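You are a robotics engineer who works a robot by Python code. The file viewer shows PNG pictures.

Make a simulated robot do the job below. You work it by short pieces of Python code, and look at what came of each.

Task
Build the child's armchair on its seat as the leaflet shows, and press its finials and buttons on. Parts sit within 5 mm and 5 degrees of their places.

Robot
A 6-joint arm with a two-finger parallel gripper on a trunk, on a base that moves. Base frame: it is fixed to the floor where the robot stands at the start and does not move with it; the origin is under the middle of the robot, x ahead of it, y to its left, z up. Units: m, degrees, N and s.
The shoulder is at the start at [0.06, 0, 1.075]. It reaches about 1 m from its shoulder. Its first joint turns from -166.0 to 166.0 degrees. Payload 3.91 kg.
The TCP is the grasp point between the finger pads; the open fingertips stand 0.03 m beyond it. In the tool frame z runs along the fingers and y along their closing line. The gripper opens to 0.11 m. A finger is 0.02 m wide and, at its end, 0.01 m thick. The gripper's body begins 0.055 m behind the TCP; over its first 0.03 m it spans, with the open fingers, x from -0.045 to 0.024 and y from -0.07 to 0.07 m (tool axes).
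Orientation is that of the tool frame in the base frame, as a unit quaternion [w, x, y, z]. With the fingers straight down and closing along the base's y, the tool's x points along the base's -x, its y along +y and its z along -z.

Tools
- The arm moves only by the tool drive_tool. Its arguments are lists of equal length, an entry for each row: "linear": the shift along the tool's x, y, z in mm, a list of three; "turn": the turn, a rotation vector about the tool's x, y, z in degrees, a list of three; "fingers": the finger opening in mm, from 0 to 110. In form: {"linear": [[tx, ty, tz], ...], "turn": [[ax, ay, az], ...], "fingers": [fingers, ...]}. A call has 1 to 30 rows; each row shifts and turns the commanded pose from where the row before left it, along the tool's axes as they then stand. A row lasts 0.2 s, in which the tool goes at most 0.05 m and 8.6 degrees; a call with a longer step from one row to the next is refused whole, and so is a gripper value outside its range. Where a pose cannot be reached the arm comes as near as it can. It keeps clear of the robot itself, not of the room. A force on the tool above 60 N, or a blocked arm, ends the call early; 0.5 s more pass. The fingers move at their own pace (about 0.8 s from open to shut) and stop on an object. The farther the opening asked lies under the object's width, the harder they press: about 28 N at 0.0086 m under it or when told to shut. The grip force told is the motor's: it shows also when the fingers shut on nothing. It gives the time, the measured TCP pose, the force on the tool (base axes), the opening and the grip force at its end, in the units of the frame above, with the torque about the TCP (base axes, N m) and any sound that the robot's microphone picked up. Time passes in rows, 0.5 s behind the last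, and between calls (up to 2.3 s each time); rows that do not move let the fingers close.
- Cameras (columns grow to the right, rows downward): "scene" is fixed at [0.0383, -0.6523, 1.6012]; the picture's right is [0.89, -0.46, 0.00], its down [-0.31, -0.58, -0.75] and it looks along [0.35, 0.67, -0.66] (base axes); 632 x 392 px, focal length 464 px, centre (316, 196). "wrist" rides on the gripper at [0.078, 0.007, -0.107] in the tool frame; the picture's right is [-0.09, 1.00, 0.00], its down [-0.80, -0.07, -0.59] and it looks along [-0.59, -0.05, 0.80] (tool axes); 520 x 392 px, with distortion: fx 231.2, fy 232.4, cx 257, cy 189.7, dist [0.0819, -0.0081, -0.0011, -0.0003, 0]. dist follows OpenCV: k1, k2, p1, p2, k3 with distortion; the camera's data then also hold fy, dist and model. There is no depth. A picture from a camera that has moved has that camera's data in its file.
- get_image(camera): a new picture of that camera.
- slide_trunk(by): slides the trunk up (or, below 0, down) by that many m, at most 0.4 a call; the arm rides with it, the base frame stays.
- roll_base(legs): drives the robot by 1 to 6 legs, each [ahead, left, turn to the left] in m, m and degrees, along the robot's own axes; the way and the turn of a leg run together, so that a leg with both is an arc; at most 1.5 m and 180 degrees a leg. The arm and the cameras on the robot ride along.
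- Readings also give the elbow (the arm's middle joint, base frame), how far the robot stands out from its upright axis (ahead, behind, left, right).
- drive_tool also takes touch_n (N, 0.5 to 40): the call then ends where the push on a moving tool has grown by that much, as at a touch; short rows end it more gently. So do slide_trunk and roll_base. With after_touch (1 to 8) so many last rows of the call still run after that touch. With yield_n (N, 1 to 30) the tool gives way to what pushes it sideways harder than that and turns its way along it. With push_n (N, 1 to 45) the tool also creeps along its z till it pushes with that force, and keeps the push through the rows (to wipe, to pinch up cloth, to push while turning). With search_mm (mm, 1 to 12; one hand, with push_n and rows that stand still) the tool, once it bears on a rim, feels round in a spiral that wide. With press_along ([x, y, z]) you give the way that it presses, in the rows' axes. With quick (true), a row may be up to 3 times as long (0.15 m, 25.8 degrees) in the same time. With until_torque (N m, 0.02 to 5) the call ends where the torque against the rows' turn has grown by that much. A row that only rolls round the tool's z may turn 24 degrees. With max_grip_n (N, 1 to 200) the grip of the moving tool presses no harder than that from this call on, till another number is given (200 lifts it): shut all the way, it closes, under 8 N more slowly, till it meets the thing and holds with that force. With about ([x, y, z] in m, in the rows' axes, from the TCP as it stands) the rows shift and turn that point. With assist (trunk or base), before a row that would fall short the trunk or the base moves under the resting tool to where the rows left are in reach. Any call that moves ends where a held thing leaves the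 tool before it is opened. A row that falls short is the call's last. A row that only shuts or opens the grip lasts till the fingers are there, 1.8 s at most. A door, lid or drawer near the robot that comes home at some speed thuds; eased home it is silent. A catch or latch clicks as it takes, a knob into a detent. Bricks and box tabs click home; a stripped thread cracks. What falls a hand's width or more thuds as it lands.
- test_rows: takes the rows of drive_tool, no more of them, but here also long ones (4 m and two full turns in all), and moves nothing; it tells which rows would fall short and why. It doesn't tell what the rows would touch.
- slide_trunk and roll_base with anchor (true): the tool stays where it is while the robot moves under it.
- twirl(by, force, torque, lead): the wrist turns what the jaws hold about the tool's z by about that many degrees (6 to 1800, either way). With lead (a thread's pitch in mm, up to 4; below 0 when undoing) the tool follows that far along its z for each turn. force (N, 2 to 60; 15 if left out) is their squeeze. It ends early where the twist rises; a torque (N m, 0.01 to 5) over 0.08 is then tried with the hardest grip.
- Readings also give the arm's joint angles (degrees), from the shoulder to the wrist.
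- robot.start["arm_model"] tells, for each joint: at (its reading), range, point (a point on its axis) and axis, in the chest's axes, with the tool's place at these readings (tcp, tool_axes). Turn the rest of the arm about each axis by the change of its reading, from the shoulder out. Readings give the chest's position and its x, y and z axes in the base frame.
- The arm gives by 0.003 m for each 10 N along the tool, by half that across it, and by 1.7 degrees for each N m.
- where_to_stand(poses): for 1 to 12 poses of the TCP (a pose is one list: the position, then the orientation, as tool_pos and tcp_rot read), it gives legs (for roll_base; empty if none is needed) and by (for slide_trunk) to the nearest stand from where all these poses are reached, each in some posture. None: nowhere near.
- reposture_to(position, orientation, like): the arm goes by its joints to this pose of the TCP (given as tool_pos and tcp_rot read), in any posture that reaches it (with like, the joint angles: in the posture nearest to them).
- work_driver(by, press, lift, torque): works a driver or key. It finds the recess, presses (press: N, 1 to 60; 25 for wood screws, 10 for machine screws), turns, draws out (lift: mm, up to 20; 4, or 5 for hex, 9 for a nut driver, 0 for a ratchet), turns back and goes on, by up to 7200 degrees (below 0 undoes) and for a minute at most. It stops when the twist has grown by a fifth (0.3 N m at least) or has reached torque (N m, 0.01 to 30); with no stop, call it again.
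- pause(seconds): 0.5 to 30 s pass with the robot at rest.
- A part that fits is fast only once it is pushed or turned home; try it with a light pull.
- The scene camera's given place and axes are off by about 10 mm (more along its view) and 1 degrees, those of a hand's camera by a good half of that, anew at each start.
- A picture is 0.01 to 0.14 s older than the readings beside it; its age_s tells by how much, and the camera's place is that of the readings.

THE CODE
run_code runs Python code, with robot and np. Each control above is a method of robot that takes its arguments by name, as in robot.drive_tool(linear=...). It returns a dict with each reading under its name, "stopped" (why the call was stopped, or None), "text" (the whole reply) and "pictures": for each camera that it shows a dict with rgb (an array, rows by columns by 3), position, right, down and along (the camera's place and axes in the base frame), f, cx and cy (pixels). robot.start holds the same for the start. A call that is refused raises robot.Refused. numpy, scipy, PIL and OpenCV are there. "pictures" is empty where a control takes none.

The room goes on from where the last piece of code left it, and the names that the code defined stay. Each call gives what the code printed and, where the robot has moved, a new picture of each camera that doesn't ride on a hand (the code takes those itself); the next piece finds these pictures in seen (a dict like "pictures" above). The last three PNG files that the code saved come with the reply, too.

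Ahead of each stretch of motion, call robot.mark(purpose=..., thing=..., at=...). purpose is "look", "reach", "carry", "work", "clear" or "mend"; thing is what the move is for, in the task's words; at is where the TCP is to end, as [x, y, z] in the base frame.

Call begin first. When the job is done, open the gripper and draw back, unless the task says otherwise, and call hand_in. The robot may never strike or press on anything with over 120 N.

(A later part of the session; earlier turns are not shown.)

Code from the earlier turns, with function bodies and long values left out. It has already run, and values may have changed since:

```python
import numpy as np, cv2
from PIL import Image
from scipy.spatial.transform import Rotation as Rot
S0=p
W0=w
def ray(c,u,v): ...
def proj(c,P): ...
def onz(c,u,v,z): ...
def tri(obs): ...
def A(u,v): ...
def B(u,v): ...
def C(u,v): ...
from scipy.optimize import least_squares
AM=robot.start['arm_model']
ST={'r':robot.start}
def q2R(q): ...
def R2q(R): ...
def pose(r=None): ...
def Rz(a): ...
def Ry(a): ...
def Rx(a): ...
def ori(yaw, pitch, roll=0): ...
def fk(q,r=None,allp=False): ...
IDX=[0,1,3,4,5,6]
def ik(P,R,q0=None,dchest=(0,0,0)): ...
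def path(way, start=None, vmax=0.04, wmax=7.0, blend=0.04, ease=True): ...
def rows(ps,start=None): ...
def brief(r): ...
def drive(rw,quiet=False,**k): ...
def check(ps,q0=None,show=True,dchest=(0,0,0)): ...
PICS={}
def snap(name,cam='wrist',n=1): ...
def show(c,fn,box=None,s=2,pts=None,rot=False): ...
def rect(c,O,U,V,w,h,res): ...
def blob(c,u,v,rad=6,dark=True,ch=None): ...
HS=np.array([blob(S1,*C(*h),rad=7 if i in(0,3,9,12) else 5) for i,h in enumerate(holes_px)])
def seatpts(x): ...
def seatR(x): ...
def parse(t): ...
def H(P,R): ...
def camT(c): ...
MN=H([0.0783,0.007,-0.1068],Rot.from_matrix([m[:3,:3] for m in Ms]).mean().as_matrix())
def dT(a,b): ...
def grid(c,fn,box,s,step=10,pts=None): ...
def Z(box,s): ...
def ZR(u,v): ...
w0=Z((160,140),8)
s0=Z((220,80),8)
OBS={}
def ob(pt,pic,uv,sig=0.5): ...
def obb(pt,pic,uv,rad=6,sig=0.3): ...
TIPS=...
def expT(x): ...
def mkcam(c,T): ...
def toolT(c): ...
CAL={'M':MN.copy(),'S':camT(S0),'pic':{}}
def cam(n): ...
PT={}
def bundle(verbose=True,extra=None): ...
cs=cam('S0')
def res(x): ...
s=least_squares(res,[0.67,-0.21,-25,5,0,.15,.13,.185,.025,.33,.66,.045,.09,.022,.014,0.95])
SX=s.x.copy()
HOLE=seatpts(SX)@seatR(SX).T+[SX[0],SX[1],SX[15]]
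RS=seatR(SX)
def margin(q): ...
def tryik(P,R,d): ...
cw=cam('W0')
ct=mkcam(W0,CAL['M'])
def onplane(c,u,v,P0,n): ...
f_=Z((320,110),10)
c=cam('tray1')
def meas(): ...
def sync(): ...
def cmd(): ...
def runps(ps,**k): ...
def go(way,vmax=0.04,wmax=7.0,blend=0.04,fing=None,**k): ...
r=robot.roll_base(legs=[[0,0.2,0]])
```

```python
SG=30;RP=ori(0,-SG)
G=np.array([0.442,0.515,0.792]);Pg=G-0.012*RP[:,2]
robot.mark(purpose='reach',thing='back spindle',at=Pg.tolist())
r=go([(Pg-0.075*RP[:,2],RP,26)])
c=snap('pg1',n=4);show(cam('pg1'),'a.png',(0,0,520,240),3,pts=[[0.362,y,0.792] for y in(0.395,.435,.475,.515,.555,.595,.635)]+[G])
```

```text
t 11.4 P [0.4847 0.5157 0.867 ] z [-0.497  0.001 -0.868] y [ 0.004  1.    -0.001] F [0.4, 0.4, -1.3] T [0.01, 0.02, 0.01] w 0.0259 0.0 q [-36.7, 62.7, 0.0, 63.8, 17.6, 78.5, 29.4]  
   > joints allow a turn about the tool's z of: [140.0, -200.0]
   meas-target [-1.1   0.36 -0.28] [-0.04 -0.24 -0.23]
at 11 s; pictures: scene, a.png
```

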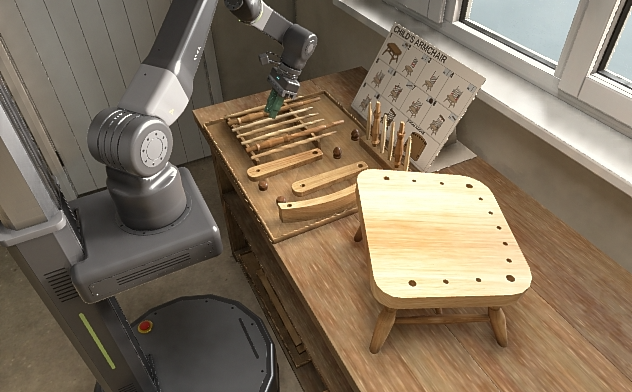

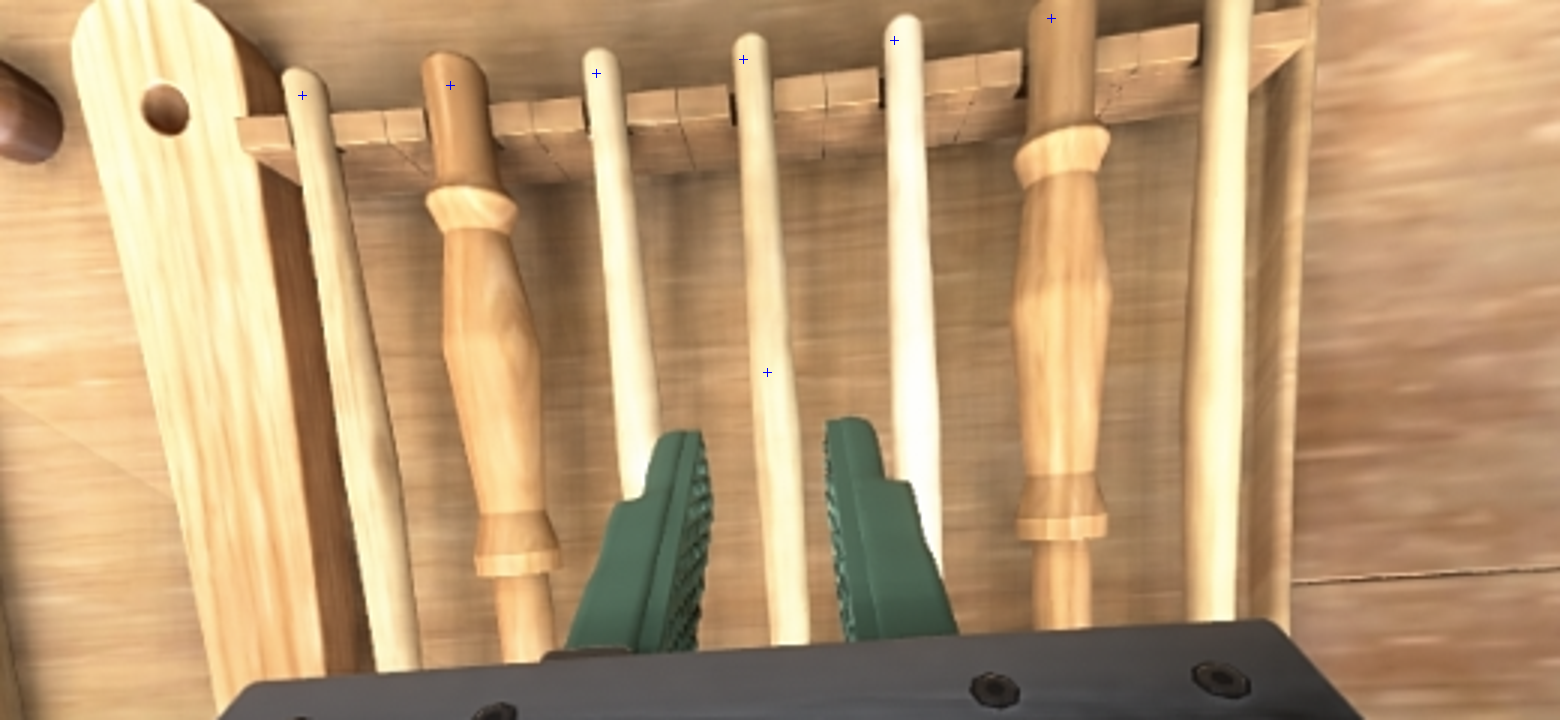

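```python
Z3=Z((0,0),3)
obb('a1f','pg1',Z3(165,110),11)
ob('post1butt','pg1',Z3(452,60),1.0)
for n,a,b,c_ in [('sp1butt',(303,72),(698,352),(256,622)),('sp2butt',(600,50),(927,336),(174,507)),('sp3butt',(749,35),(1042,327),(138,454)),('sp4butt',(904,17),(1160,317),(102,404))]:
    ob(n,'pg1',Z3(*a),0.8);ob(n,'W0',w0(*b),0.7);ob(n,'S0',s0(*c_),0.8)
ob('p1collar','pg1',Z3(519,566),1);ob('p1collar','tray1',ZR(741,449),1);ob('p1collar','S0',s0(540,458),1)
ob('p2collar','pg1',Z3(1062,531),1);ob('p2collar','tray1',ZR(439,479),1);ob('p2collar','S0',s0(375,262),1)
ob('rack2','pg1',Z3(237,118),1);ob('rack2','W0',w0(648,378),1)
bundle()
def topview(n,x0,x1,y0,y1,z,res=0.0003):
    return rect(cam(n),[x1,y1,z],[0,-1,0],[-1,0,0],y1-y0,x1-x0,res)
a=topview('pg1',0.34,0.56,0.36,0.68,0.791);b=topview('tray1',0.34,0.56,0.36,0.68,0.791)
for m in(a,b):
    for y in np.arange(0.395,0.64,0.04): cv2.line(m,(int((0.68-y)/.0003),0),(int((0.68-y)/.0003),m.shape[0]),(0,0,255),1)
    for x in np.arange(0.36,0.56,0.04): cv2.line(m,(0,int((0.56-x)/.0003)),(m.shape[1],int((0.56-x)/.0003)),(0,0,255),1)
Image.fromarray(np.vstack([a,b])).save('a.png')
```

```text
mount [ 0.0743  0.0072 -0.1105] [-0.0589  0.229  -0.1362] sd [0.0006 0.0007 0.0008] [0.1774 0.1637 0.1473]
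scene [ 0.0006 -0.0022  0.0112] [-0.6015 -0.8034  0.7642] sd [0.007  0.0078 0.0058] tip [-0.0003 -0.0005] rms 0.39216236511733626
('tips', '', array([[-0.0307, -0.2648],
       [ 0.1634,  0.5427],
       [ 0.0747,  0.2077],
       [-0.1929, -0.4368]]))
a1f [0.3584 0.3495 0.7803] [1.1 1.4 1.4]
a2f [0.4416 0.2314 0.7794] [1.  1.4 2.1]
a1b [0.539  0.3469 0.7806] [1.1 1.1 2.2]
a2b [0.6228 0.2299 0.7788] [1.5 1.6 2.5]
post1tip [0.6854 0.4352 0.793 ] [2.9 1.9 3.6]
sp1tip [0.6389 0.3958 0.7929] [2.6 1.7 3.7]
sp2tip [0.6389 0.4759 0.7931] [3.  2.  4.1]
sp3tip [0.6406 0.5171 0.792 ] [3.2 2.3 4.4]
post1butt [0.3582 0.4379 0.795 ] [1.4 1.3 1.9]
post2butt [0.3615 0.5975 0.7946] [2.9 2.7 4. ]
blockFL [0.6881 0.3406 0.786 ] [2.8 1.8 3.6]
blockBL [0.7213 0.3382 0.79  ] [1.8 1.2 4.5]
leafBL [0.7828 0.5497 0.7616] [2.3 2.3 4. ]
leafBR [0.7731 0.1298 0.7626] [2.2 3.3 4.5]
g56t [0.8699 0.4368 0.9215] [4.3 1.5 3. ]
g67t [0.8679 0.3364 0.921 ] [3.2 0.9 2.4]
g67b [0.8246 0.3382 0.8453] [2.5 0.9 3.3]
g78b [0.8229 0.237  0.845 ] [2.  1.7 2.7]
gFA [0.8202 0.2882 0.8485] [6.3 3.2 8. ]
g8r [0.8633 0.1374 0.921 ] [2.7 3.  2.2]
g9 [0.7838 0.4399 0.7662] [2.7 1.5 5.4]
st1top [0.7042 0.2821 0.936 ] [1.2 1.4 2.4]
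tabFL [0.2934 0.7931 0.7618] [3.6 4.5 5.8]
sp1butt [0.3581 0.3979 0.7941] [1.3 1.4 1.9]
sp2butt [0.3584 0.4775 0.7947] [1.4 1.1 2. ]
sp3butt [0.3584 0.5172 0.7946] [1.4 1.  2.1]
sp4butt [0.3583 0.5577 0.7938] [1.4 1.  2.2]
p1collar [0.4924 0.4368 0.7953] [1.1 1.3 2.8]
p2collar [0.4937 0.5955 0.7966] [1.3 2.1 4.8]
rack2 [0.3679 0.3785 0.7942] [1.7 2.2 2.8]
at 11 s; pictures: a.png
```

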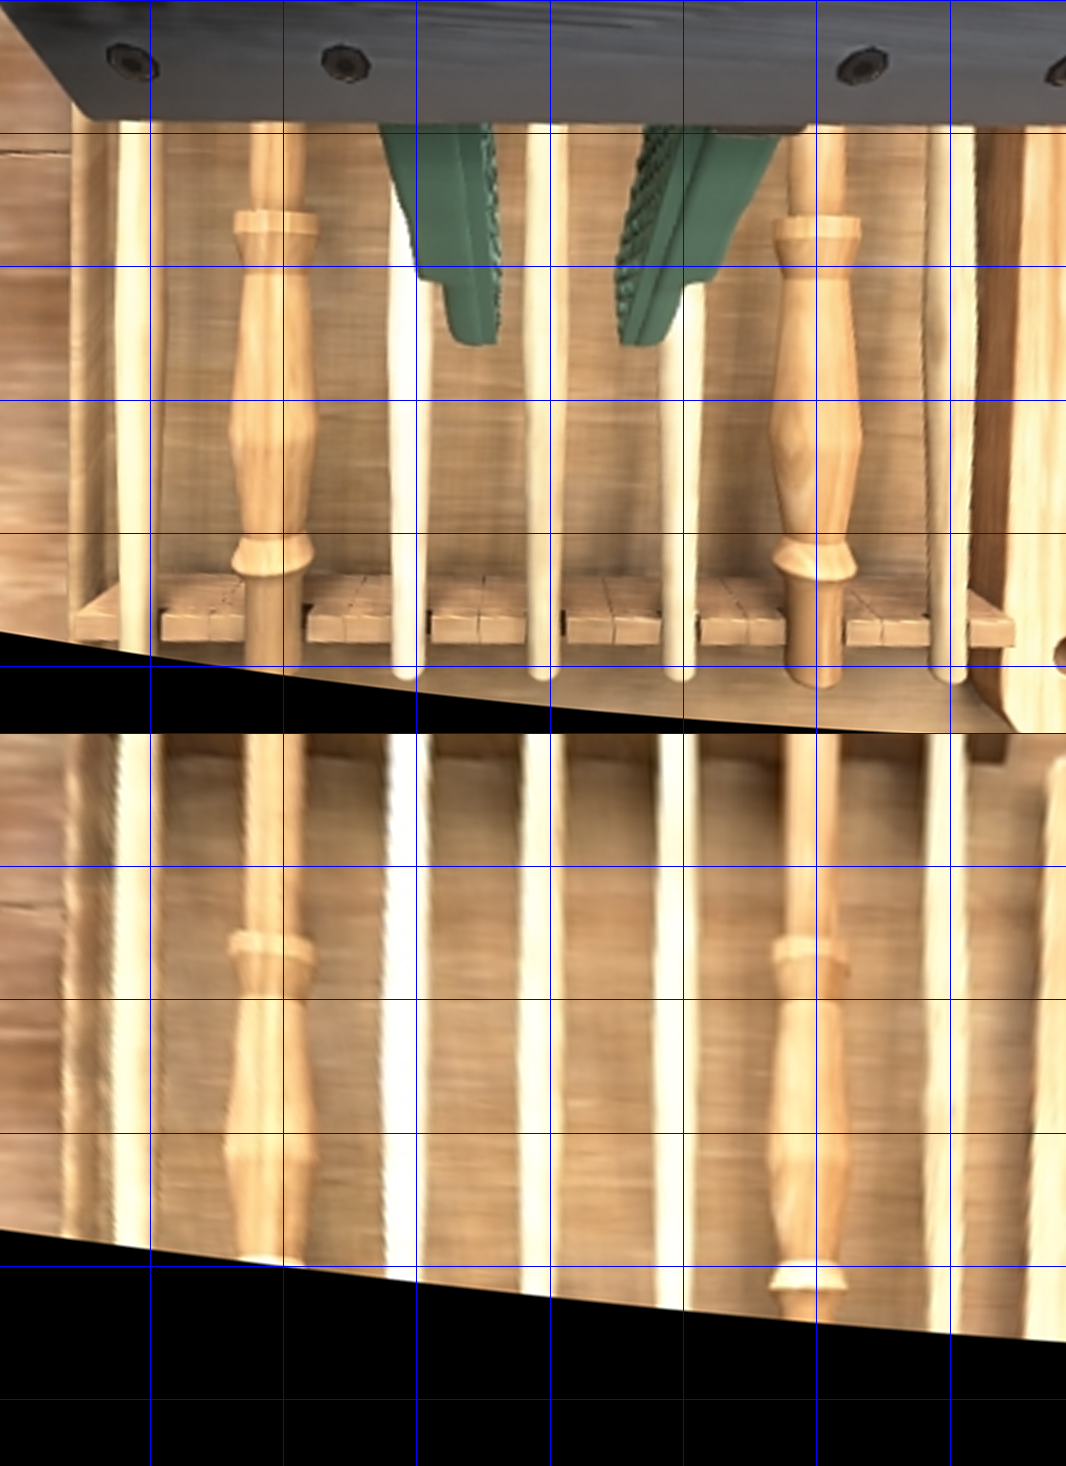

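```python
G=np.array([0.438,0.517,0.7945]);Pg=G-0.012*RP[:,2]
ST['cmd']=H((ST['cmd'][:3,3]+CAL['pic']['pg1'][:3,3]*2)/3,Rot.from_matrix([ST['cmd'][:3,:3],CAL['pic']['pg1'][:3,:3]]).mean().as_matrix())
def hold(f,n=1,**k):
    r=drive(dict(linear=[[0,0,0]]*n,turn=[[0,0,0]]*n,fingers=[f]*n),**k);return r
robot.mark(purpose='reach',thing='back spindle',at=Pg.tolist())
r=go([(Pg,RP,26)],vmax=0.025)
r=hold(0)
c=snap('g1',n=4)
BT=np.array([np.cos(np.radians(SG)),0,np.sin(np.radians(SG))]);BUTT=np.array([0,0,0.012])+0.08*BT
P,R=cmd();show(cam('g1'),'a.png',(130,0,390,220),5,pts=[P+R@(BUTT-BT*t) for t in(0,.02,.04,.06,.08)])
for i in (3,4,5,6,7,8,9):
    for psi in (10,20,30): print(i,psi,tryik(HOLE[i]+RS[:,2]*0.06,RS@ori(psi,60),(0,0,0)))
```

```text
t 12.5 P [0.4432 0.5173 0.806 ] z [-0.506  0.003 -0.863] y [0.004 1.    0.001] F [0.2, -0.9, 0.5] T [0.01, 0.02, 0.01] w 0.0259 0.2 q [-39.1, 66.7, 0.0, 69.1, 19.9, 69.5, 27.9]  
   > joints allow a turn about the tool's z of: [140.0, -200.0]
   meas-target [-0.98  0.23 -0.75] [ 0.09  0.29 -0.2 ]
t 13.3 P [0.4451 0.5158 0.8046] z [-0.502 -0.001 -0.865] y [-0.004  1.     0.001] F [-0.1, -1.9, 0.2] T [-0.02, 0.01, -0.03] w 0.0124 27.9 q [-39.2, 66.8, 0.0, 68.9, 19.7, 69.8, 27.7]  
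   > mean force: [0.35, -1.14, 0.19]
   > joints allow a turn about the tool's z of: [140.0, -200.0]
3 10 (array([ 28.,  48.,  73.,  67.,  12., -74.]), np.float64(0.0), 70)
3 20 (array([ 31.,  49.,  71.,  71.,  24., -84.]), np.float64(0.0), 69)
3 30 (array([ 34.,  51.,  68.,  69.,  35., -88.]), np.float64(0.0), 66)
4 10 (array([ 32.,  50.,  70.,  65.,  16., -74.]), np.float64(0.0), 68)
4 20 (array([ 35.,  51.,  67.,  68.,  27., -82.]), np.float64(0.0), 65)
4 30 (array([ 37.,  53.,  63.,  67.,  39., -87.]), np.float64(0.0), 61)
5 10 (array([ 36.,  52.,  67.,  64.,  19., -74.]), np.float64(0.0), 65)
5 20 (array([ 39.,  53.,  64.,  66.,  31., -82.]), np.float64(0.0), 62)
5 30 (array([ 41.,  55.,  59.,  65.,  42., -86.]), np.float64(0.0), 57)
6 10 (array([ 40.,  53.,  64.,  63.,  23., -75.]), np.float64(0.0), 62)
6 20 (array([ 42.,  55.,  61.,  64.,  35., -82.]), np.float64(0.0), 59)
6 30 (array([ 44.,  57.,  56.,  63.,  46., -86.]), np.float64(0.0), 54)
7 10 (array([ 44.,  54.,  62.,  62.,  27., -76.]), np.float64(0.0), 60)
7 20 (array([ 46.,  56.,  58.,  63.,  38., -82.]), np.float64(0.0), 56)
7 30 (array([ 48.,  59.,  52.,  62.,  50., -86.]), np.float64(0.0), 50)
8 10 (array([ 48.,  55.,  60.,  62.,  31., -77.]), np.float64(0.0), 58)
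8 20 (array([ 50.,  57.,  55.,  62.,  42., -83.]), np.float64(0.0), 53)
8 30 (array([ 51.,  60.,  50.,  61.,  53., -86.]), np.float64(0.0), 48)
9 10 (array([ 52.,  56.,  58.,  61.,  34., -79.]), np.float64(0.0), 56)
9 20 (array([ 54.,  58.,  53.,  61.,  46., -84.]), np.float64(0.0), 51)
9 30 (array([ 55.,  61.,  47.,  60.,  57., -87.]), np.float64(0.0), 45)
at 13 s; pictures: scene, a.png
```

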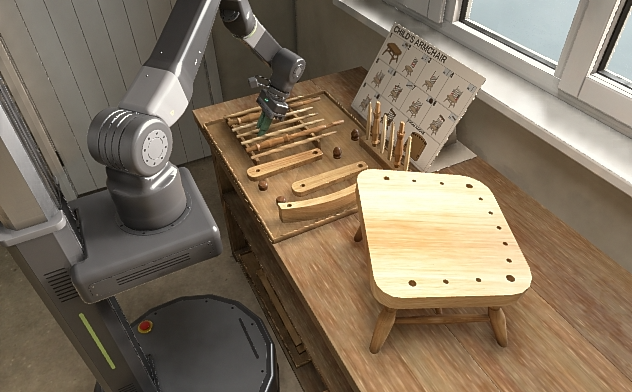

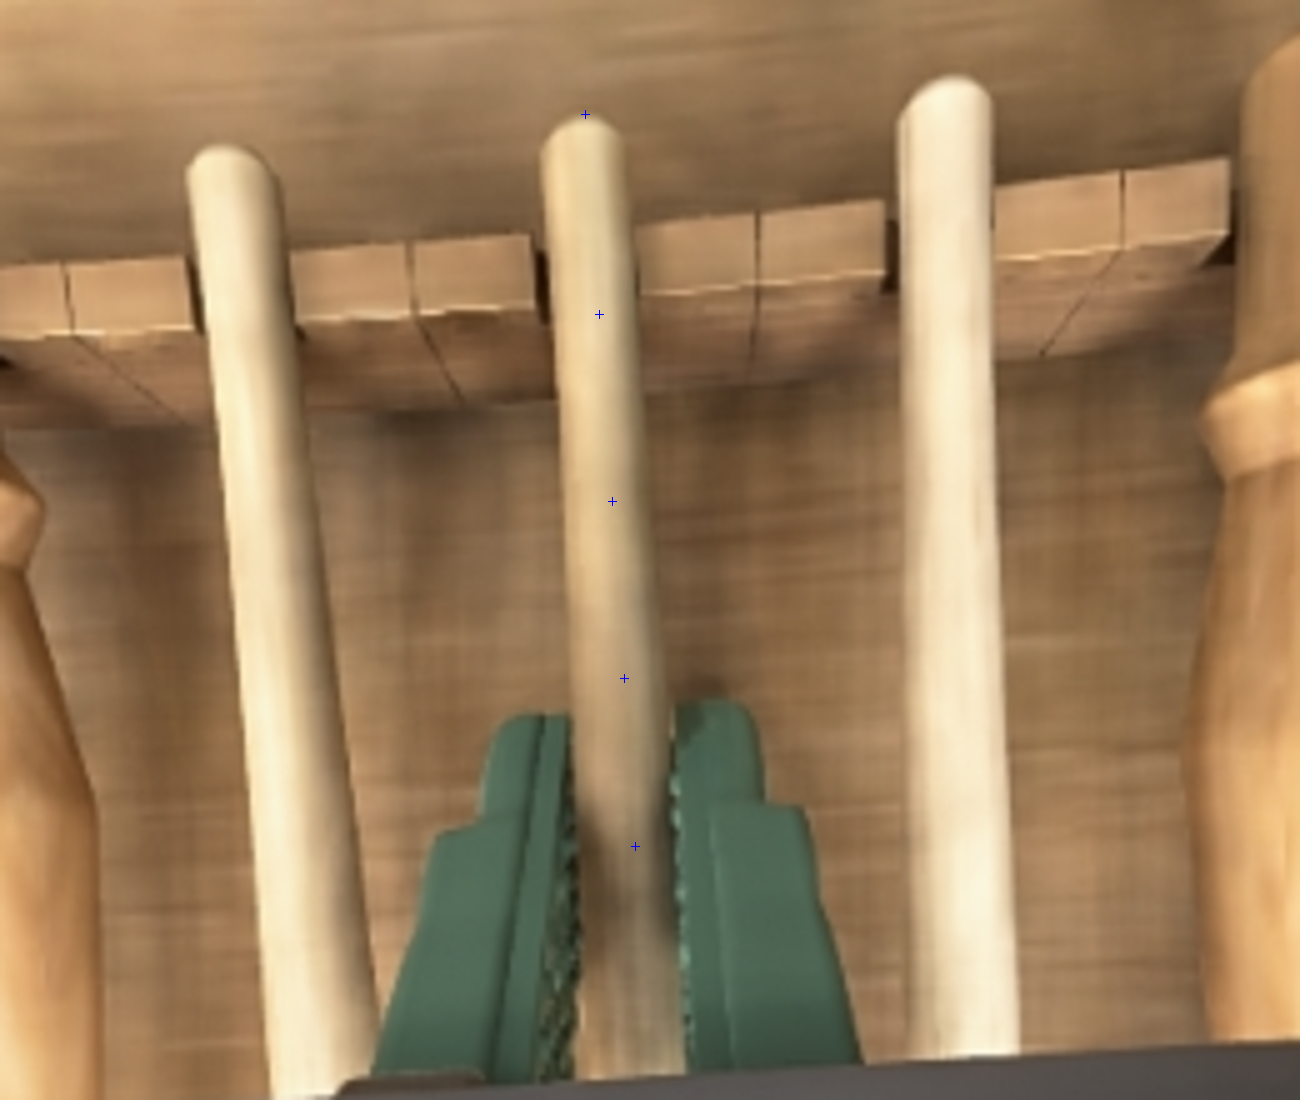

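```python
g=Z((130,0),5)
for n,a,b in [('s23t',(408,242),(675,89)),('s23b',(413,315),(678,120)),('s34t',(756,213),(824,73)),('s34b',(757,283),(826,105)),('s45t',(1121,171),(975,55)),('s45b',(1120,252),(978,88))]:
    ob(n,'g1',g(*a),0.5);ob(n,'pg1',Z3(*b),0.5)
ob('sp2butt','g1',g(230,148),0.8);ob('sp3butt','g1',g(583,117),0.8);ob('sp4butt','g1',g(948,80),0.8)
bundle(False);print([PT[k] for k in('sp2butt','sp3butt','sp4butt')])
def place(i,psi,h,butt=None,pit=60):
    R=RS@ori(psi,pit);b=BUTT if butt is None else butt
    return HOLE[i]+RS[:,2]*h-R@b,R
P0,R0=cmd();P1,R1=place(4,15,0.07)
way=[(P0+[0,0,0.045],R0,0),(np.array([0.47,0.40,0.95]),ori(0,-8),0),(np.array([0.56,0.12,1.09]),ori(-5,30),0),(P1,R1,0)]
ps=path(way,start=cmd(),blend=0.04);o=check(ps);print(np.array([p_+r_@BUTT for p_,r_,f_ in ps]).round(3))
```

```text
mount [ 0.0742  0.0074 -0.1105] [-0.061   0.169  -0.1801] sd [0.0005 0.0007 0.0008] [0.1638 0.1475 0.1388]
scene [ 0.0009 -0.0021  0.0111] [-0.6076 -0.8047  0.7202] sd [0.007  0.0077 0.0057] tip [-0.0003 -0.0005] rms 0.3827318873073018
('tips', '', array([[-0.0318, -0.3139],
       [ 0.1587,  0.4876],
       [ 0.0788,  0.2526],
       [-0.1891, -0.3874]]))
[array([0.3582, 0.4772, 0.7944]), array([0.3582, 0.5169, 0.7944]), array([0.3582, 0.5572, 0.7935])]
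[[-39.  65.  70.  19.  71.  29.   0.]
 [-39.  60.  73.  18.  70.  29.   0.]
 [-37.  54.  78.  14.  66.  29.   0.]
 [-36.  49.  84.  11.  62.  29.   0.]
 [-34.  44.  88.   7.  58.  29.   0.]
 [-31.  39.  92.   4.  54.  29.   0.]
 [-28.  36.  95.   1.  50.  28.   0.]
 [-24.  33.  98.  -2.  47.  27.   0.]
 [-20.  30.  99.  -5.  44.  26.   0.]
 [-16.  27. 101.  -7.  41.  24.   0.]
 [-12.  25. 101.  -8.  37.  21.   0.]
 [ -8.  24. 101.  -8.  34.  17.   0.]
 [ -3.  22. 101.  -7.  31.  12.   0.]
 [  2.  22.  99.  -4.  28.   6.   0.]
 [  6.  24.  97.   1.  26.  -2.   0.]
 [ 11.  26.  93.   7.  24. -10.   0.]
 [ 15.  29.  90.  15.  23. -20.   0.]
 [ 20.  31.  85.  23.  22. -29.   0.]
 [ 23.  34.  80.  31.  23. -39.   0.]
 [ 27.  38.  75.  38.  24. -47.   0.]
 [ 30.  41.  70.  45.  25. -54.   0.]
 [ 32.  43.  67.  48.  25. -57.   0.]]
[[ 0.358  0.517  0.814]
 [ 0.362  0.502  0.843]
 [ 0.369  0.477  0.863]
 [ 0.378  0.447  0.88 ]
 [ 0.388  0.417  0.897]
 [ 0.4    0.386  0.912]
 [ 0.415  0.353  0.924]
 [ 0.43   0.32   0.935]
 [ 0.446  0.286  0.947]
 [ 0.462  0.252  0.959]
 [ 0.478  0.219  0.972]
 [ 0.495  0.185  0.985]
 [ 0.512  0.151  0.998]
 [ 0.53   0.117  1.007]
 [ 0.549  0.081  1.008]
 [ 0.569  0.044  1.007]
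 [ 0.59   0.008  1.006]
 [ 0.61  -0.029  1.005]
 [ 0.63  -0.065  1.004]
 [ 0.65  -0.102  1.004]
 [ 0.671 -0.138  1.003]
 [ 0.681 -0.157  1.004]]
at 13 s; pictures: none, as the robot has not moved
```

```python
robot.mark(purpose='carry',thing='back spindle',at=place(4,15,-0.025)[0].tolist())
r=runps(ps)
c=snap('h1',n=4);P,R=cmd();show(cam('h1'),'a.png',(0,0,520,240),3,pts=list(HOLE)+[P+R@BUTT])
snap('h1s','scene',n=4);show(cam('h1s'),'b.png',(400,30,560,250),5,pts=list(HOLE)+[P+R@(BUTT-BT*t) for t in (0,.281)])
```

```text
t 18.9 P [ 0.6792 -0.1594  1.0904] z [ 0.803 -0.124 -0.583] y [0.173 0.984 0.029] F [-0.1, 0.6, -0.6] T [0.0, 0.0, -0.01] w 0.0123 27.9 q [31.6, 42.7, 0.0, 67.1, 47.1, 25.5, -55.9]  
   > joints allow a turn about the tool's z of: [230.0, -110.0]
   meas-target [ 0.76 -0.15  0.39] [0.17 0.12 0.15]
at 19 s; pictures: scene, a.png, b.png
```

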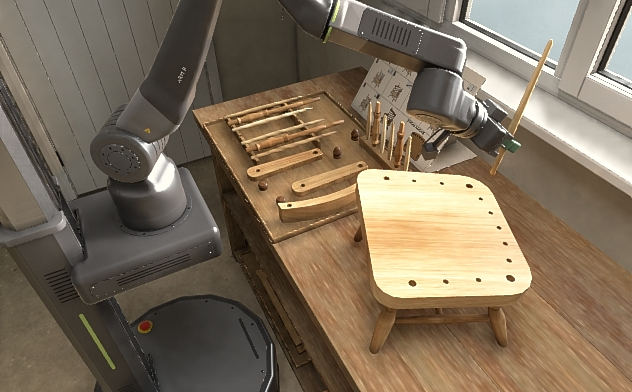

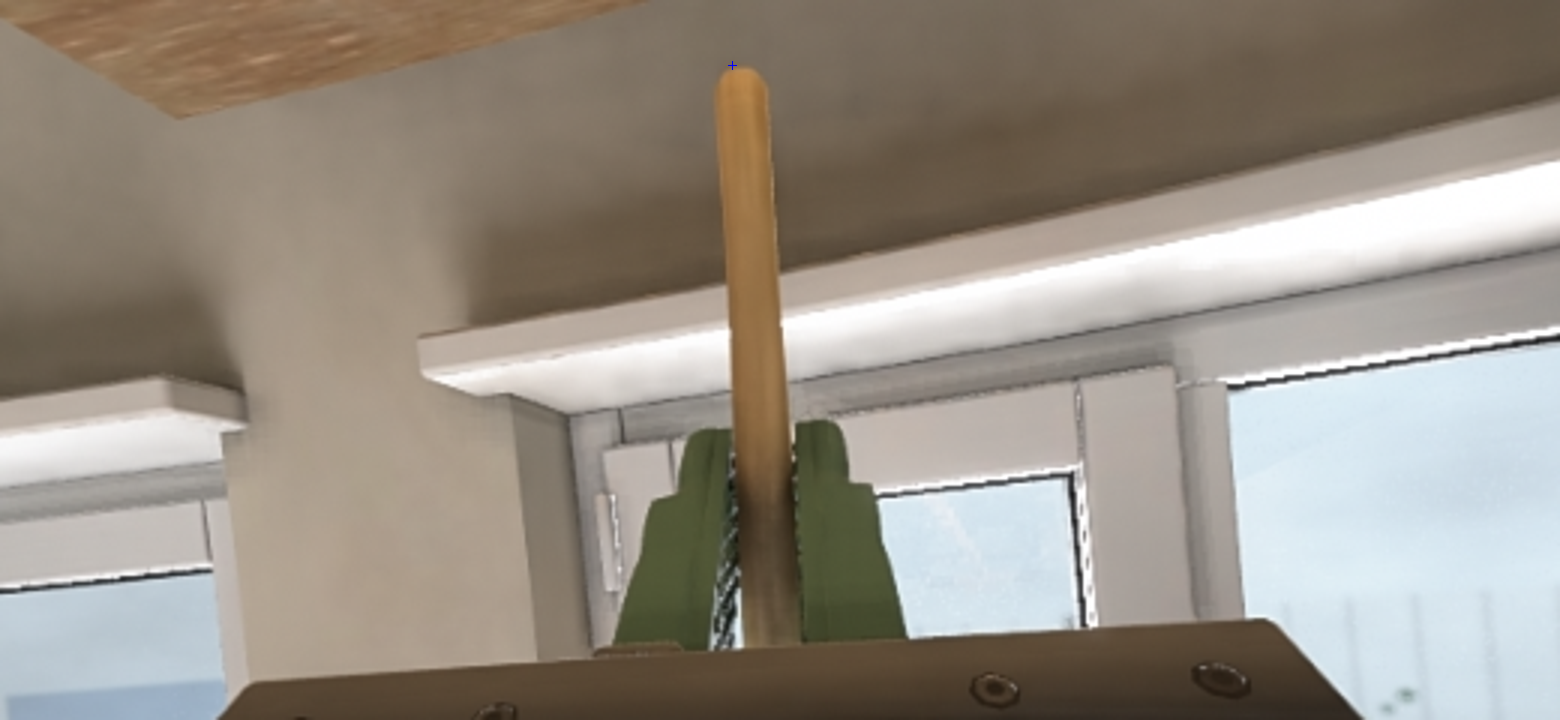

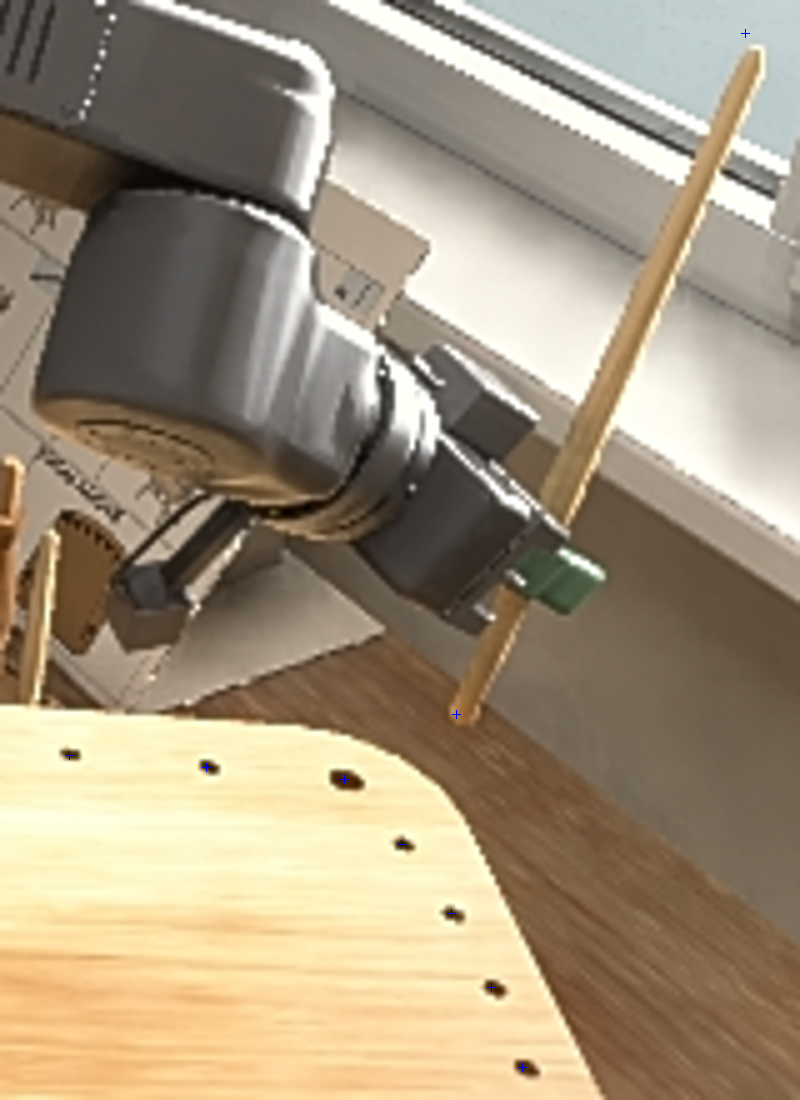

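```python
P1,R1=place(4,15,0.016)
r=go([(P1+[-0.002,0,0],R1,0)],vmax=0.025)
c=snap('h2',n=4);P,R=cmd();show(cam('h2'),'a.png',(60,0,400,100),4.5,pts=list(HOLE)+[P+R@BUTT])
snap('h2s','scene',n=4);show(cam('h2s'),'b.png',(440,50,560,250),6,pts=list(HOLE)+[P+R@(BUTT-BT*t) for t in (0,.281)]+[P+R@[x,-0.0162,0.03] for x in(-.01,.01)])
```

```text
t 20.1 P [ 0.6716 -0.1561  1.0357] z [ 0.803 -0.127 -0.582] y [0.176 0.984 0.028] F [1.1, -0.6, 0.5] T [0.05, -0.02, 0.0] w 0.0123 28.1 q [32.9, 46.4, 0.0, 69.5, 59.1, 22.8, -69.6]  
   > joints allow a turn about the tool's z of: [240.0, -100.0]
   meas-target [ 0.06 -0.09 -0.63] [0.14 0.05 0.03]
at 20 s; pictures: scene, a.png, b.png
```

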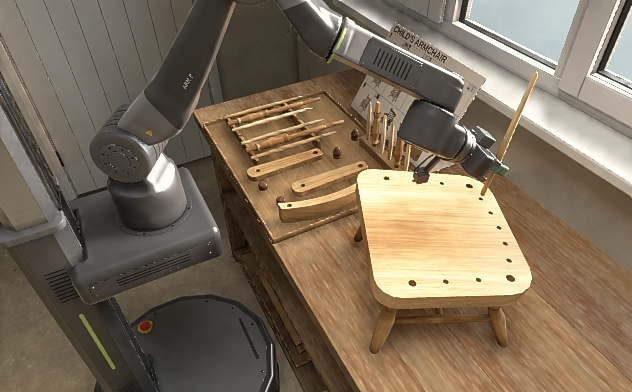

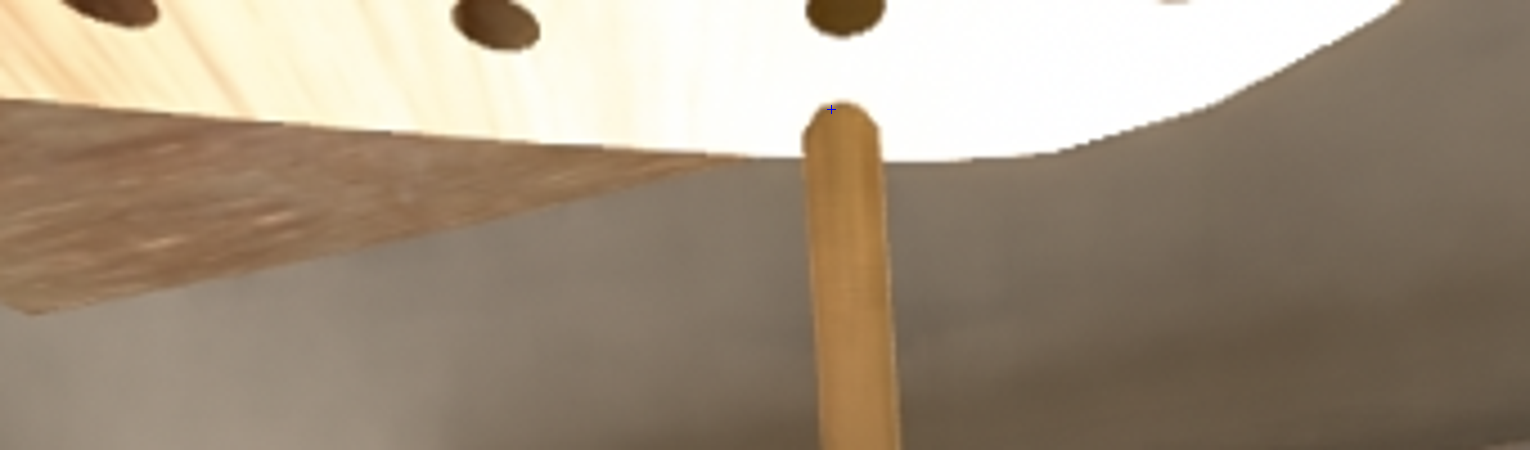

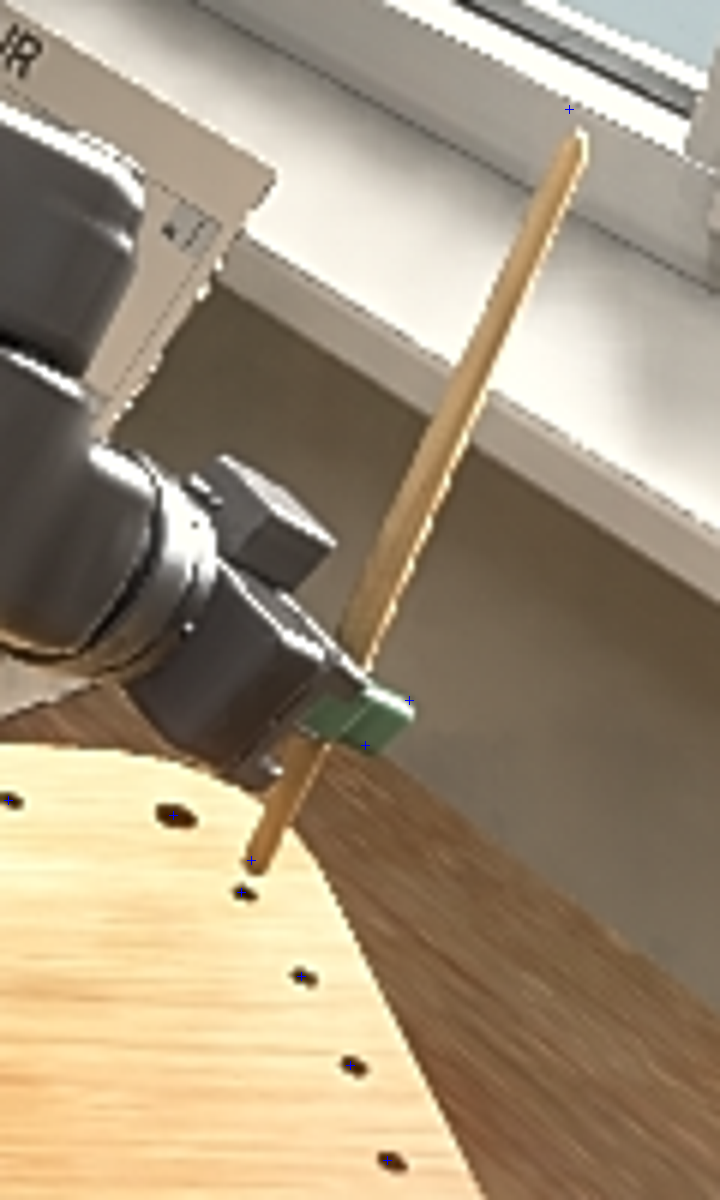

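```python
from scipy.ndimage import map_coordinates
def circ(n,P0,nrm,r0,ch=None,sgn=1,rfix=None,rng=0.6,arc=None,ret=False,thr=15):
    c=cam(n) if isinstance(n,str) else n;g=c['rgb'].astype(float);g=(g/255)**1.0*255;g=g.mean(2) if ch is None else g[...,ch]
    nrm=np.array(nrm,float);e1=np.cross(nrm,[0,1,0]);e1/=np.linalg.norm(e1);e2=np.cross(nrm,e1);Cc=np.array(P0,float);r=r0
    for it in range(3):
        pts=[]
        for a in np.radians(np.arange(0,360,6)):
            d=np.cos(a)*e1+np.sin(a)*e2;rs=np.linspace(r*(1-rng),r*(1+rng),41);uv=proj(c,Cc+rs[:,None]*d)
            ok=(uv[:,1]>0.3)&(uv[:,0]>0.3)&(uv[:,0]<g.shape[1]-1)&(uv[:,1]<g.shape[0]-1)
            if ok.sum()<28: continue
            if arc is not None and not arc(d): continue
            rs=rs[ok];v=sgn*map_coordinates(g,[uv[ok,1],uv[ok,0]],order=1);gr=np.gradient(v);k=np.argmax(gr)
            if k<2 or k>len(v)-3 or v[k:].max()-v[:k].min()<thr: continue
            wv=np.clip(gr-0.5*gr[k],0,None)*(abs(np.arange(len(v))-k)<10);pts.append(Cc+d*(wv@rs)/wv.sum())
        pts=np.array(pts);xy=np.stack([(pts-Cc)@e1,(pts-Cc)@e2],1)
        s=least_squares(lambda x:(np.hypot(*(xy-x[:2]).T)-(rfix or x[2]))*1e3,[0,0,r],loss='cauchy',f_scale=0.2)
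        Cc=Cc+s.x[0]*e1+s.x[1]*e2;r=rfix or s.x[2]
    if ret: return Cc,r,pts
    return Cc,r,len(pts),np.median(abs(s.fun))
z45=Z((60,0),4.5);c=cam('h2')
SOBS=[]
for i,q in [(5,(496,22)),(4,(845,6)),(6,(108,-2))]:
    P0=onplane(c,*z45(*q),HOLE[i],RS[:,2]);o=circ('h2',P0,RS[:,2],0.0055);print(i,o,(o[0]-HOLE[i])*1000)
    SOBS.append((i,'h2',*proj(c,o[0])[0],0.3 if i==5 else 0.6))
TOBS=[]
z6=Z((440,50),6);z5=Z((400,30),5)
TOBS+=[('h2',(-0.0095,-0.0145,0.0295),*z6(417,709),0.6),('h2',(0.0095,-0.0145,0.0295),*z6(374,754),0.6),('h1',(-0.0095,-0.0145,0.0295),*z5(607,574),0.6),('h1',(0.0095,-0.0145,0.0295),*z5(571,615),0.6)]
def bundle(verbose=False):
    global SX,HOLE,RS
    wp=sorted({k for o in OBS.values() if len(o)>1 for k in o if 'dist' in PICS[k]}|{o[1] for o in SOBS}|{o[0] for o in TOBS});pn=[k for k in OBS if len(OBS[k])>1]
    X0=np.array([tri([(cam(k),u,v) for k,(u,v,s_) in OBS[n].items()])[0] for n in pn]);T0={k:toolT(PICS[k]) for k in wp};ST0=camT(S0)
    bypic={}
    for i,n in enumerate(pn):
        for k,o in OBS[n].items(): bypic.setdefault(k,[]).append((i,)+o)
    bypic={k:np.array(v) for k,v in bypic.items()};N=30+6*len(wp)
    sc=np.ones(16);sc[2:5]=57.3
    def unpack(x):
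        M=MN@expT(x[:6]);S=ST0@expT(x[6:12]);Ts={k:T0[k]@expT(x[30+6*i:36+6*i]) for i,k in enumerate(wp)};X=x[N:].reshape(-1,3);return M,S,Ts,X,x[14:30]*sc
    def f(x,det=False):
        M,S,Ts,X,sx=unpack(x);out=[x[:3]/.005,x[3:6]/np.radians(.6),x[6:9]/.012,x[9:12]/np.radians(1),[x[12]/.001,x[13]/.0007]];D=[]
        for i in range(len(wp)): out+= [x[30+6*i:33+6*i]/.0006,x[33+6*i:36+6*i]/np.radians(.1)]
        c=mkcam(W0,M);e=proj(c,[[a+np.sign(a)*x[13],b,0.03+x[12]] for (a,b),_ in TIPS])-[t for _,t in TIPS];out.append(e.ravel()/.5)
        for k,o in bypic.items():
            c=mkcam(PICS[k],Ts[k]@M if k in Ts else S);e=proj(c,X[o[:,0].astype(int)])-o[:,1:3];out.append((e/o[:,3:4]).ravel())
            if det: D+=[(pn[int(i)],k,ee) for i,ee,sg in zip(o[:,0],e,o[:,3]) if np.linalg.norm(ee)>2*sg]
        cs=mkcam(S0,S);sp=seatpts(sx);Hh=sp@seatR(sx).T+[sx[0],sx[1],sx[15]]
        out.append((proj(cs,Hh)-HS[:,:2]).ravel()/0.08);out.append([sx[4]/0.1,(np.linalg.norm(sp[0]-sp[3])-np.linalg.norm(X[pn.index('a1f')]-X[pn.index('a1b')]))/0.0005])
        for i,k,u,v,sg in SOBS:
            e=proj(mkcam(W0,Ts[k]@M),Hh[i])[0]-[u,v];out.append(e/sg);D.append((i,k,e))
        for k,pt,u,v,sg in TOBS:
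            e=proj(cs,Ts[k][:3,:3]@pt+Ts[k][:3,3])[0]-[u,v];out.append(e/sg);D.append(('tool',k,e))
        return D if det else np.concatenate(out)
    s=least_squares(f,np.r_[np.zeros(14),SX/sc,np.zeros(6*len(wp)),X0.ravel()],loss='soft_l1',f_scale=2,x_scale=0.001,max_nfev=40)
    M,S,Ts,X,SX=unpack(s.x);CAL['M']=M;CAL['S']=S;CAL['pic']=Ts;RS=seatR(SX);HOLE=seatpts(SX)@RS.T+[SX[0],SX[1],SX[15]]
    for n,x in zip(pn,X): PT[n]=x
    sd=np.sqrt(np.diag(np.linalg.inv(s.jac.T@s.jac)))
    print('mount',M[:3,3],np.degrees(s.x[3:6]));print('scene',s.x[6:9],np.degrees(s.x[9:12]),'sd',sd[6:9],'rms',np.std(s.fun));print('seat',SX,'\n sd',sd[14:30]*sc)
    for d in f(s.x,True): print(d)
    if verbose:
        for i,n in enumerate(pn): print(n,PT[n],(sd[N+3*i:][:3]*1000).round(1))
bundle();print(HOLE)
```

```text
5 (array([ 0.6706, -0.196 ,  0.9324]), np.float64(0.005147948516020363), 42, np.float64(0.06505946147518848)) [ 6.7754 -0.893  -0.659 ]
4 (array([ 0.6817, -0.153 ,  0.9333]), np.float64(0.0051497730689050464), 33, np.float64(0.05051577470718133)) [ 7.1455  0.7514 -0.6222]
6 (array([ 0.6546, -0.2369,  0.9321]), np.float64(0.005202064597886002), 25, np.float64(0.05594781179942519)) [ 6.4556 -2.3505 -0.6924]
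mount [ 0.0745  0.0076 -0.1118] [-0.0879  0.1296 -0.2664]
scene [ 0.002  -0.0043  0.0207] [-0.5733 -0.8426  0.3579] sd [0.004  0.0033 0.0025] rms 0.4480858698179244
seat [  0.6268  -0.2219 -24.7385   5.8117   0.0227   0.1393   0.1244   0.1784   0.0227   0.333    0.6666   0.0419   0.0835   0.0202   0.0124   0.9401] 
 sd [0.0008 0.0007 0.1489 0.2297 0.0929 0.0006 0.0005 0.0007 0.0002 0.0008 0.0009 0.0002 0.0003 0.0002 0.0002 0.0009]
(5, 'h2', array([ 0.0436, -0.0202]))
(4, 'h2', array([ 0.1493, -0.214 ]))
(6, 'h2', array([-0.3755, -0.052 ]))
('tool', 'h2', array([-0.4559,  0.8581]))
('tool', 'h2', array([-0.3969,  0.5087]))
('tool', 'h1', array([-0.1852,  0.4104]))
('tool', 'h1', array([-0.4939, -0.1167]))
[[ 0.5239 -0.0211  0.9582]
 [ 0.5755 -0.0504  0.9522]
 [ 0.6272 -0.0797  0.9462]
 [ 0.6789 -0.1089  0.9402]
 [ 0.673  -0.1513  0.9389]
 [ 0.6626 -0.1923  0.9381]
 [ 0.6473 -0.2314  0.9378]
 [ 0.6275 -0.2684  0.938 ]
 [ 0.6031 -0.303   0.9388]
 [ 0.5747 -0.3349  0.9401]
 [ 0.5189 -0.3147  0.9461]
 [ 0.463  -0.2944  0.9521]
 [ 0.4073 -0.2742  0.9581]]
at 20 s; pictures: none, as the robot has not moved
```

```python
def rodpts(c,A0,D,ts,rad,tol=3.0):
    g=c['rgb'].astype(float);out=[]
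    for t in ts:
        Pp=A0+D*t;u=proj(c,Pp)[0];d=proj(c,Pp+D*0.002)[0]-u;d/=np.linalg.norm(d);nn=np.array([-d[1],d[0]])
        side=np.cross(D,Pp-c['position']);side/=np.linalg.norm(side);rr=rad(t) if callable(rad) else rad
        rp=abs((proj(c,Pp+side*rr)[0]-u)@nn);ss=np.arange(-rp-tol-2,rp+tol+2,0.1)
        pr=np.mean([[map_coordinates(g[...,k],(u+ss[:,None]*nn+d*o).T[::-1],order=1,mode='nearest') for k in range(3)] for o in(-1,0,1)],0)
        gr=np.linalg.norm(pr[:,10:]-pr[:,:-10],axis=0);sm=ss[5:-5]
        best=None
        for off in np.arange(-tol,tol,0.1):
            for dw in(-.1,-.05,0,.05,.1):
                sc=np.sqrt(np.interp(off-rp*(1+dw),sm,gr)*np.interp(off+rp*(1+dw),sm,gr))
                if best is None or sc>best[0]: best=(sc,off,dw)
        es=[]
        for sg in(-1,1):
            e0=best[1]+sg*rp*(1+best[2]);m=abs(sm-e0)<1.0;wv=np.clip(gr[m]-0.5*gr[m].max(),0,None);es.append((wv@sm[m])/(wv.sum()+1e-9))
        out.append((*(u+nn*np.mean(es)),t,(es[1]-es[0])/rp*rr,best[0],np.mean(es)))
    return np.array(out)
def fitaxis(obs,A0,D,prior=(0.003,0.05)):
    e1=np.cross(D,[0,1,0]);e1/=np.linalg.norm(e1);e2=np.cross(D,e1);rs=[ray(c,o[0],o[1]) for c,oo in obs for o in oo]
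    O=np.array([x[0] for x in rs]);Dd=np.array([x[1] for x in rs])
    def un(x):
        d=D+x[2]*e1+x[3]*e2;return A0+x[0]*e1+x[1]*e2,d/np.linalg.norm(d)
    def f(x):
        a,d=un(x);nn=np.cross(Dd,d);nn/=np.linalg.norm(nn,axis=1)[:,None];return np.r_[((O-a)*nn).sum(1)/0.0003,x[:2]/prior[0],x[2:]/prior[1]]
    s=least_squares(f,np.zeros(4),loss='cauchy',x_scale=0.001);return (*un(s.x),np.median(abs(s.fun))*0.3)
SPR=lambda t:np.interp(t,[0,0.025,0.1,0.25,0.28],[.0049,.005,.0066,.0045,.004])
T=CAL['pic']['h2'];P,R=T[:3,3],T[:3,:3];A0=P+R@BUTT;D=-R@BT
ow=rodpts(cam('h2'),A0,D,np.arange(0.008,0.06,0.005),SPR,4);os_=rodpts(cam('h2s'),A0,D,np.r_[np.arange(0.008,0.055,0.005),np.arange(0.11,0.27,0.01)],SPR,3)
print(ow,os_)
a,d,e=fitaxis([(cam('h2'),ow),(cam('h2s'),os_)],A0,D);print('seat frame butt',RS.T@(a-HOLE[4])*1000,'dir',np.degrees(RS.T@d)[:2],e,'tool',R.T@(a-P),BUTT,-R.T@d,BT)
print(dT(T,ST['cmd']))
```

```text
[[246.6802  39.1568   0.008    0.009   19.337   -0.8593]
 [247.6116  49.001    0.013    0.0103  24.9276  -1.0768]
 [248.488   58.6746   0.018    0.0104  31.5871  -1.2518]
 [248.9507  68.2112   0.023    0.0101  29.4947  -1.0244]
 [249.639   77.5724   0.028    0.0105  34.2094  -1.0348]
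 [250.3798  86.7782   0.033    0.0105  31.6275  -1.109 ]
 [250.5987  95.878    0.038    0.0107  35.4711  -0.6704]
 [251.4601 104.7948   0.043    0.0108  38.6395  -0.8861]
 [251.9132 113.6122   0.048    0.0114  44.0222  -0.7019]
 [252.2888 122.3135   0.053    0.0116  43.0377  -0.4489]
 [252.7044 130.8971   0.058    0.0113  62.5906  -0.2446]] [[482.632  192.2169   0.008    0.0089 159.9014  -1.2097]
 [483.4049 190.3727   0.013    0.0093 148.6554  -1.241 ]
 [484.2345 188.5381   0.018    0.009  153.821   -1.2163]
 [485.0031 186.6614   0.023    0.0082 111.2302  -1.2645]
 [486.1882 184.9513   0.028    0.0102  66.0332  -0.8644]
 [486.6487 182.9085   0.033    0.012   43.9103  -1.2614]
 [487.7718 181.1396   0.038    0.0114  54.4889  -0.9415]
 [488.9861 179.3946   0.043    0.0103  64.9884  -0.5287]
 [489.529  177.3395   0.048    0.0118  30.7831  -0.8551]
 [488.9181 174.7631   0.053    0.0129  30.0492  -2.4475]
 [500.556  152.3122   0.11     0.0142  42.5623  -0.7856]
 [502.9178 148.2696   0.12     0.0116  47.5546  -0.2425]
 [504.5075 143.8122   0.13     0.0137  55.4871  -0.5729]
 [506.4562 139.4331   0.14     0.0129  84.2726  -0.5432]
 [508.4356 134.9867   0.15     0.0127  99.2894  -0.5122]
 [510.4834 130.4879   0.16     0.0127 118.5526  -0.4395]
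 [512.3721 125.8349   0.17     0.012  119.1613  -0.5745]
 [514.5605 121.2266   0.18     0.0117  93.2042  -0.417 ]
 [516.8725 116.584    0.19     0.0111  41.2035  -0.1599]
 [518.2728 111.4517   0.2      0.0093 118.5767  -0.9345]
 [520.5083 106.5921   0.21     0.0088 145.8538  -0.8345]
 [522.7173 101.6259   0.22     0.0084 140.1104  -0.8016]
 [524.8239  96.5173   0.23     0.0083 127.8628  -0.9196]
 [527.0457  91.3594   0.24     0.0078  71.9451  -0.9518]
 [530.0822  86.4555   0.25     0.0089  39.0575  -0.1357]
 [532.4273  81.1442   0.26     0.0083  41.3528  -0.1165]
 [534.1084  75.4348   0.27     0.0068  40.7704  -0.8651]]
seat frame butt [-1.9308 -2.1295 10.2269] dir [ 0.3807 -0.5611] 0.16699179222068664 tool [0.0705 0.0009 0.05  ] [0.0693 0.     0.052 ] [0.8673 0.0086 0.4976] [0.866 0.    0.5  ]
(array([-0.42,  0.06, -0.82]), array([0.15, 0.08, 0.02]))
at 20 s; pictures: none, as the robot has not moved
```

```python
N=RS[:,2]
def align(a,d,target,nrm,Tpic):
    # rigid correction that brings point a with direction d onto target with direction nrm; applied to the commanded pose
    dR=Rot.from_rotvec(np.cross(d,nrm)).as_matrix();P,R=cmd()
    return target+dR@(Tpic[:3,3]-a)+(P-Tpic[:3,3]),dR@R
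Pa,Ra=align(a,d,HOLE[4],N,T)
ps=[(Pa+N*h,Ra,0) for h in (0.006,0.003,0.0,-0.003,-0.007,-0.011,-0.015,-0.019,-0.023,-0.027,-0.031)]
r=runps(ps,touch_n=6)
print('depth',RS.T@(meas()[:3,3]-Pa)*1000)
c=snap('h3',n=4);show(cam('h3'),'a.png',(60,0,400,200),4.5,pts=list(HOLE))
```

```text
t 22.7 P [ 0.6715 -0.1526  0.9973] z [ 0.806 -0.135 -0.577] y [0.177 0.984 0.018] F [1.4, 1.0, 4.5] T [0.09, -0.05, -0.03] w 0.0124 28.4 q [33.7, 49.5, 0.0, 70.6, 70.1, 21.1, -82.2]  
   > joints allow a turn about the tool's z of: [250.0, -90.0]
   meas-target [0.83 0.38 1.85] [ 0.2  -0.17 -0.03]
depth [  0.4064   0.6982 -29.0956]
at 23 s; pictures: scene, a.png
```

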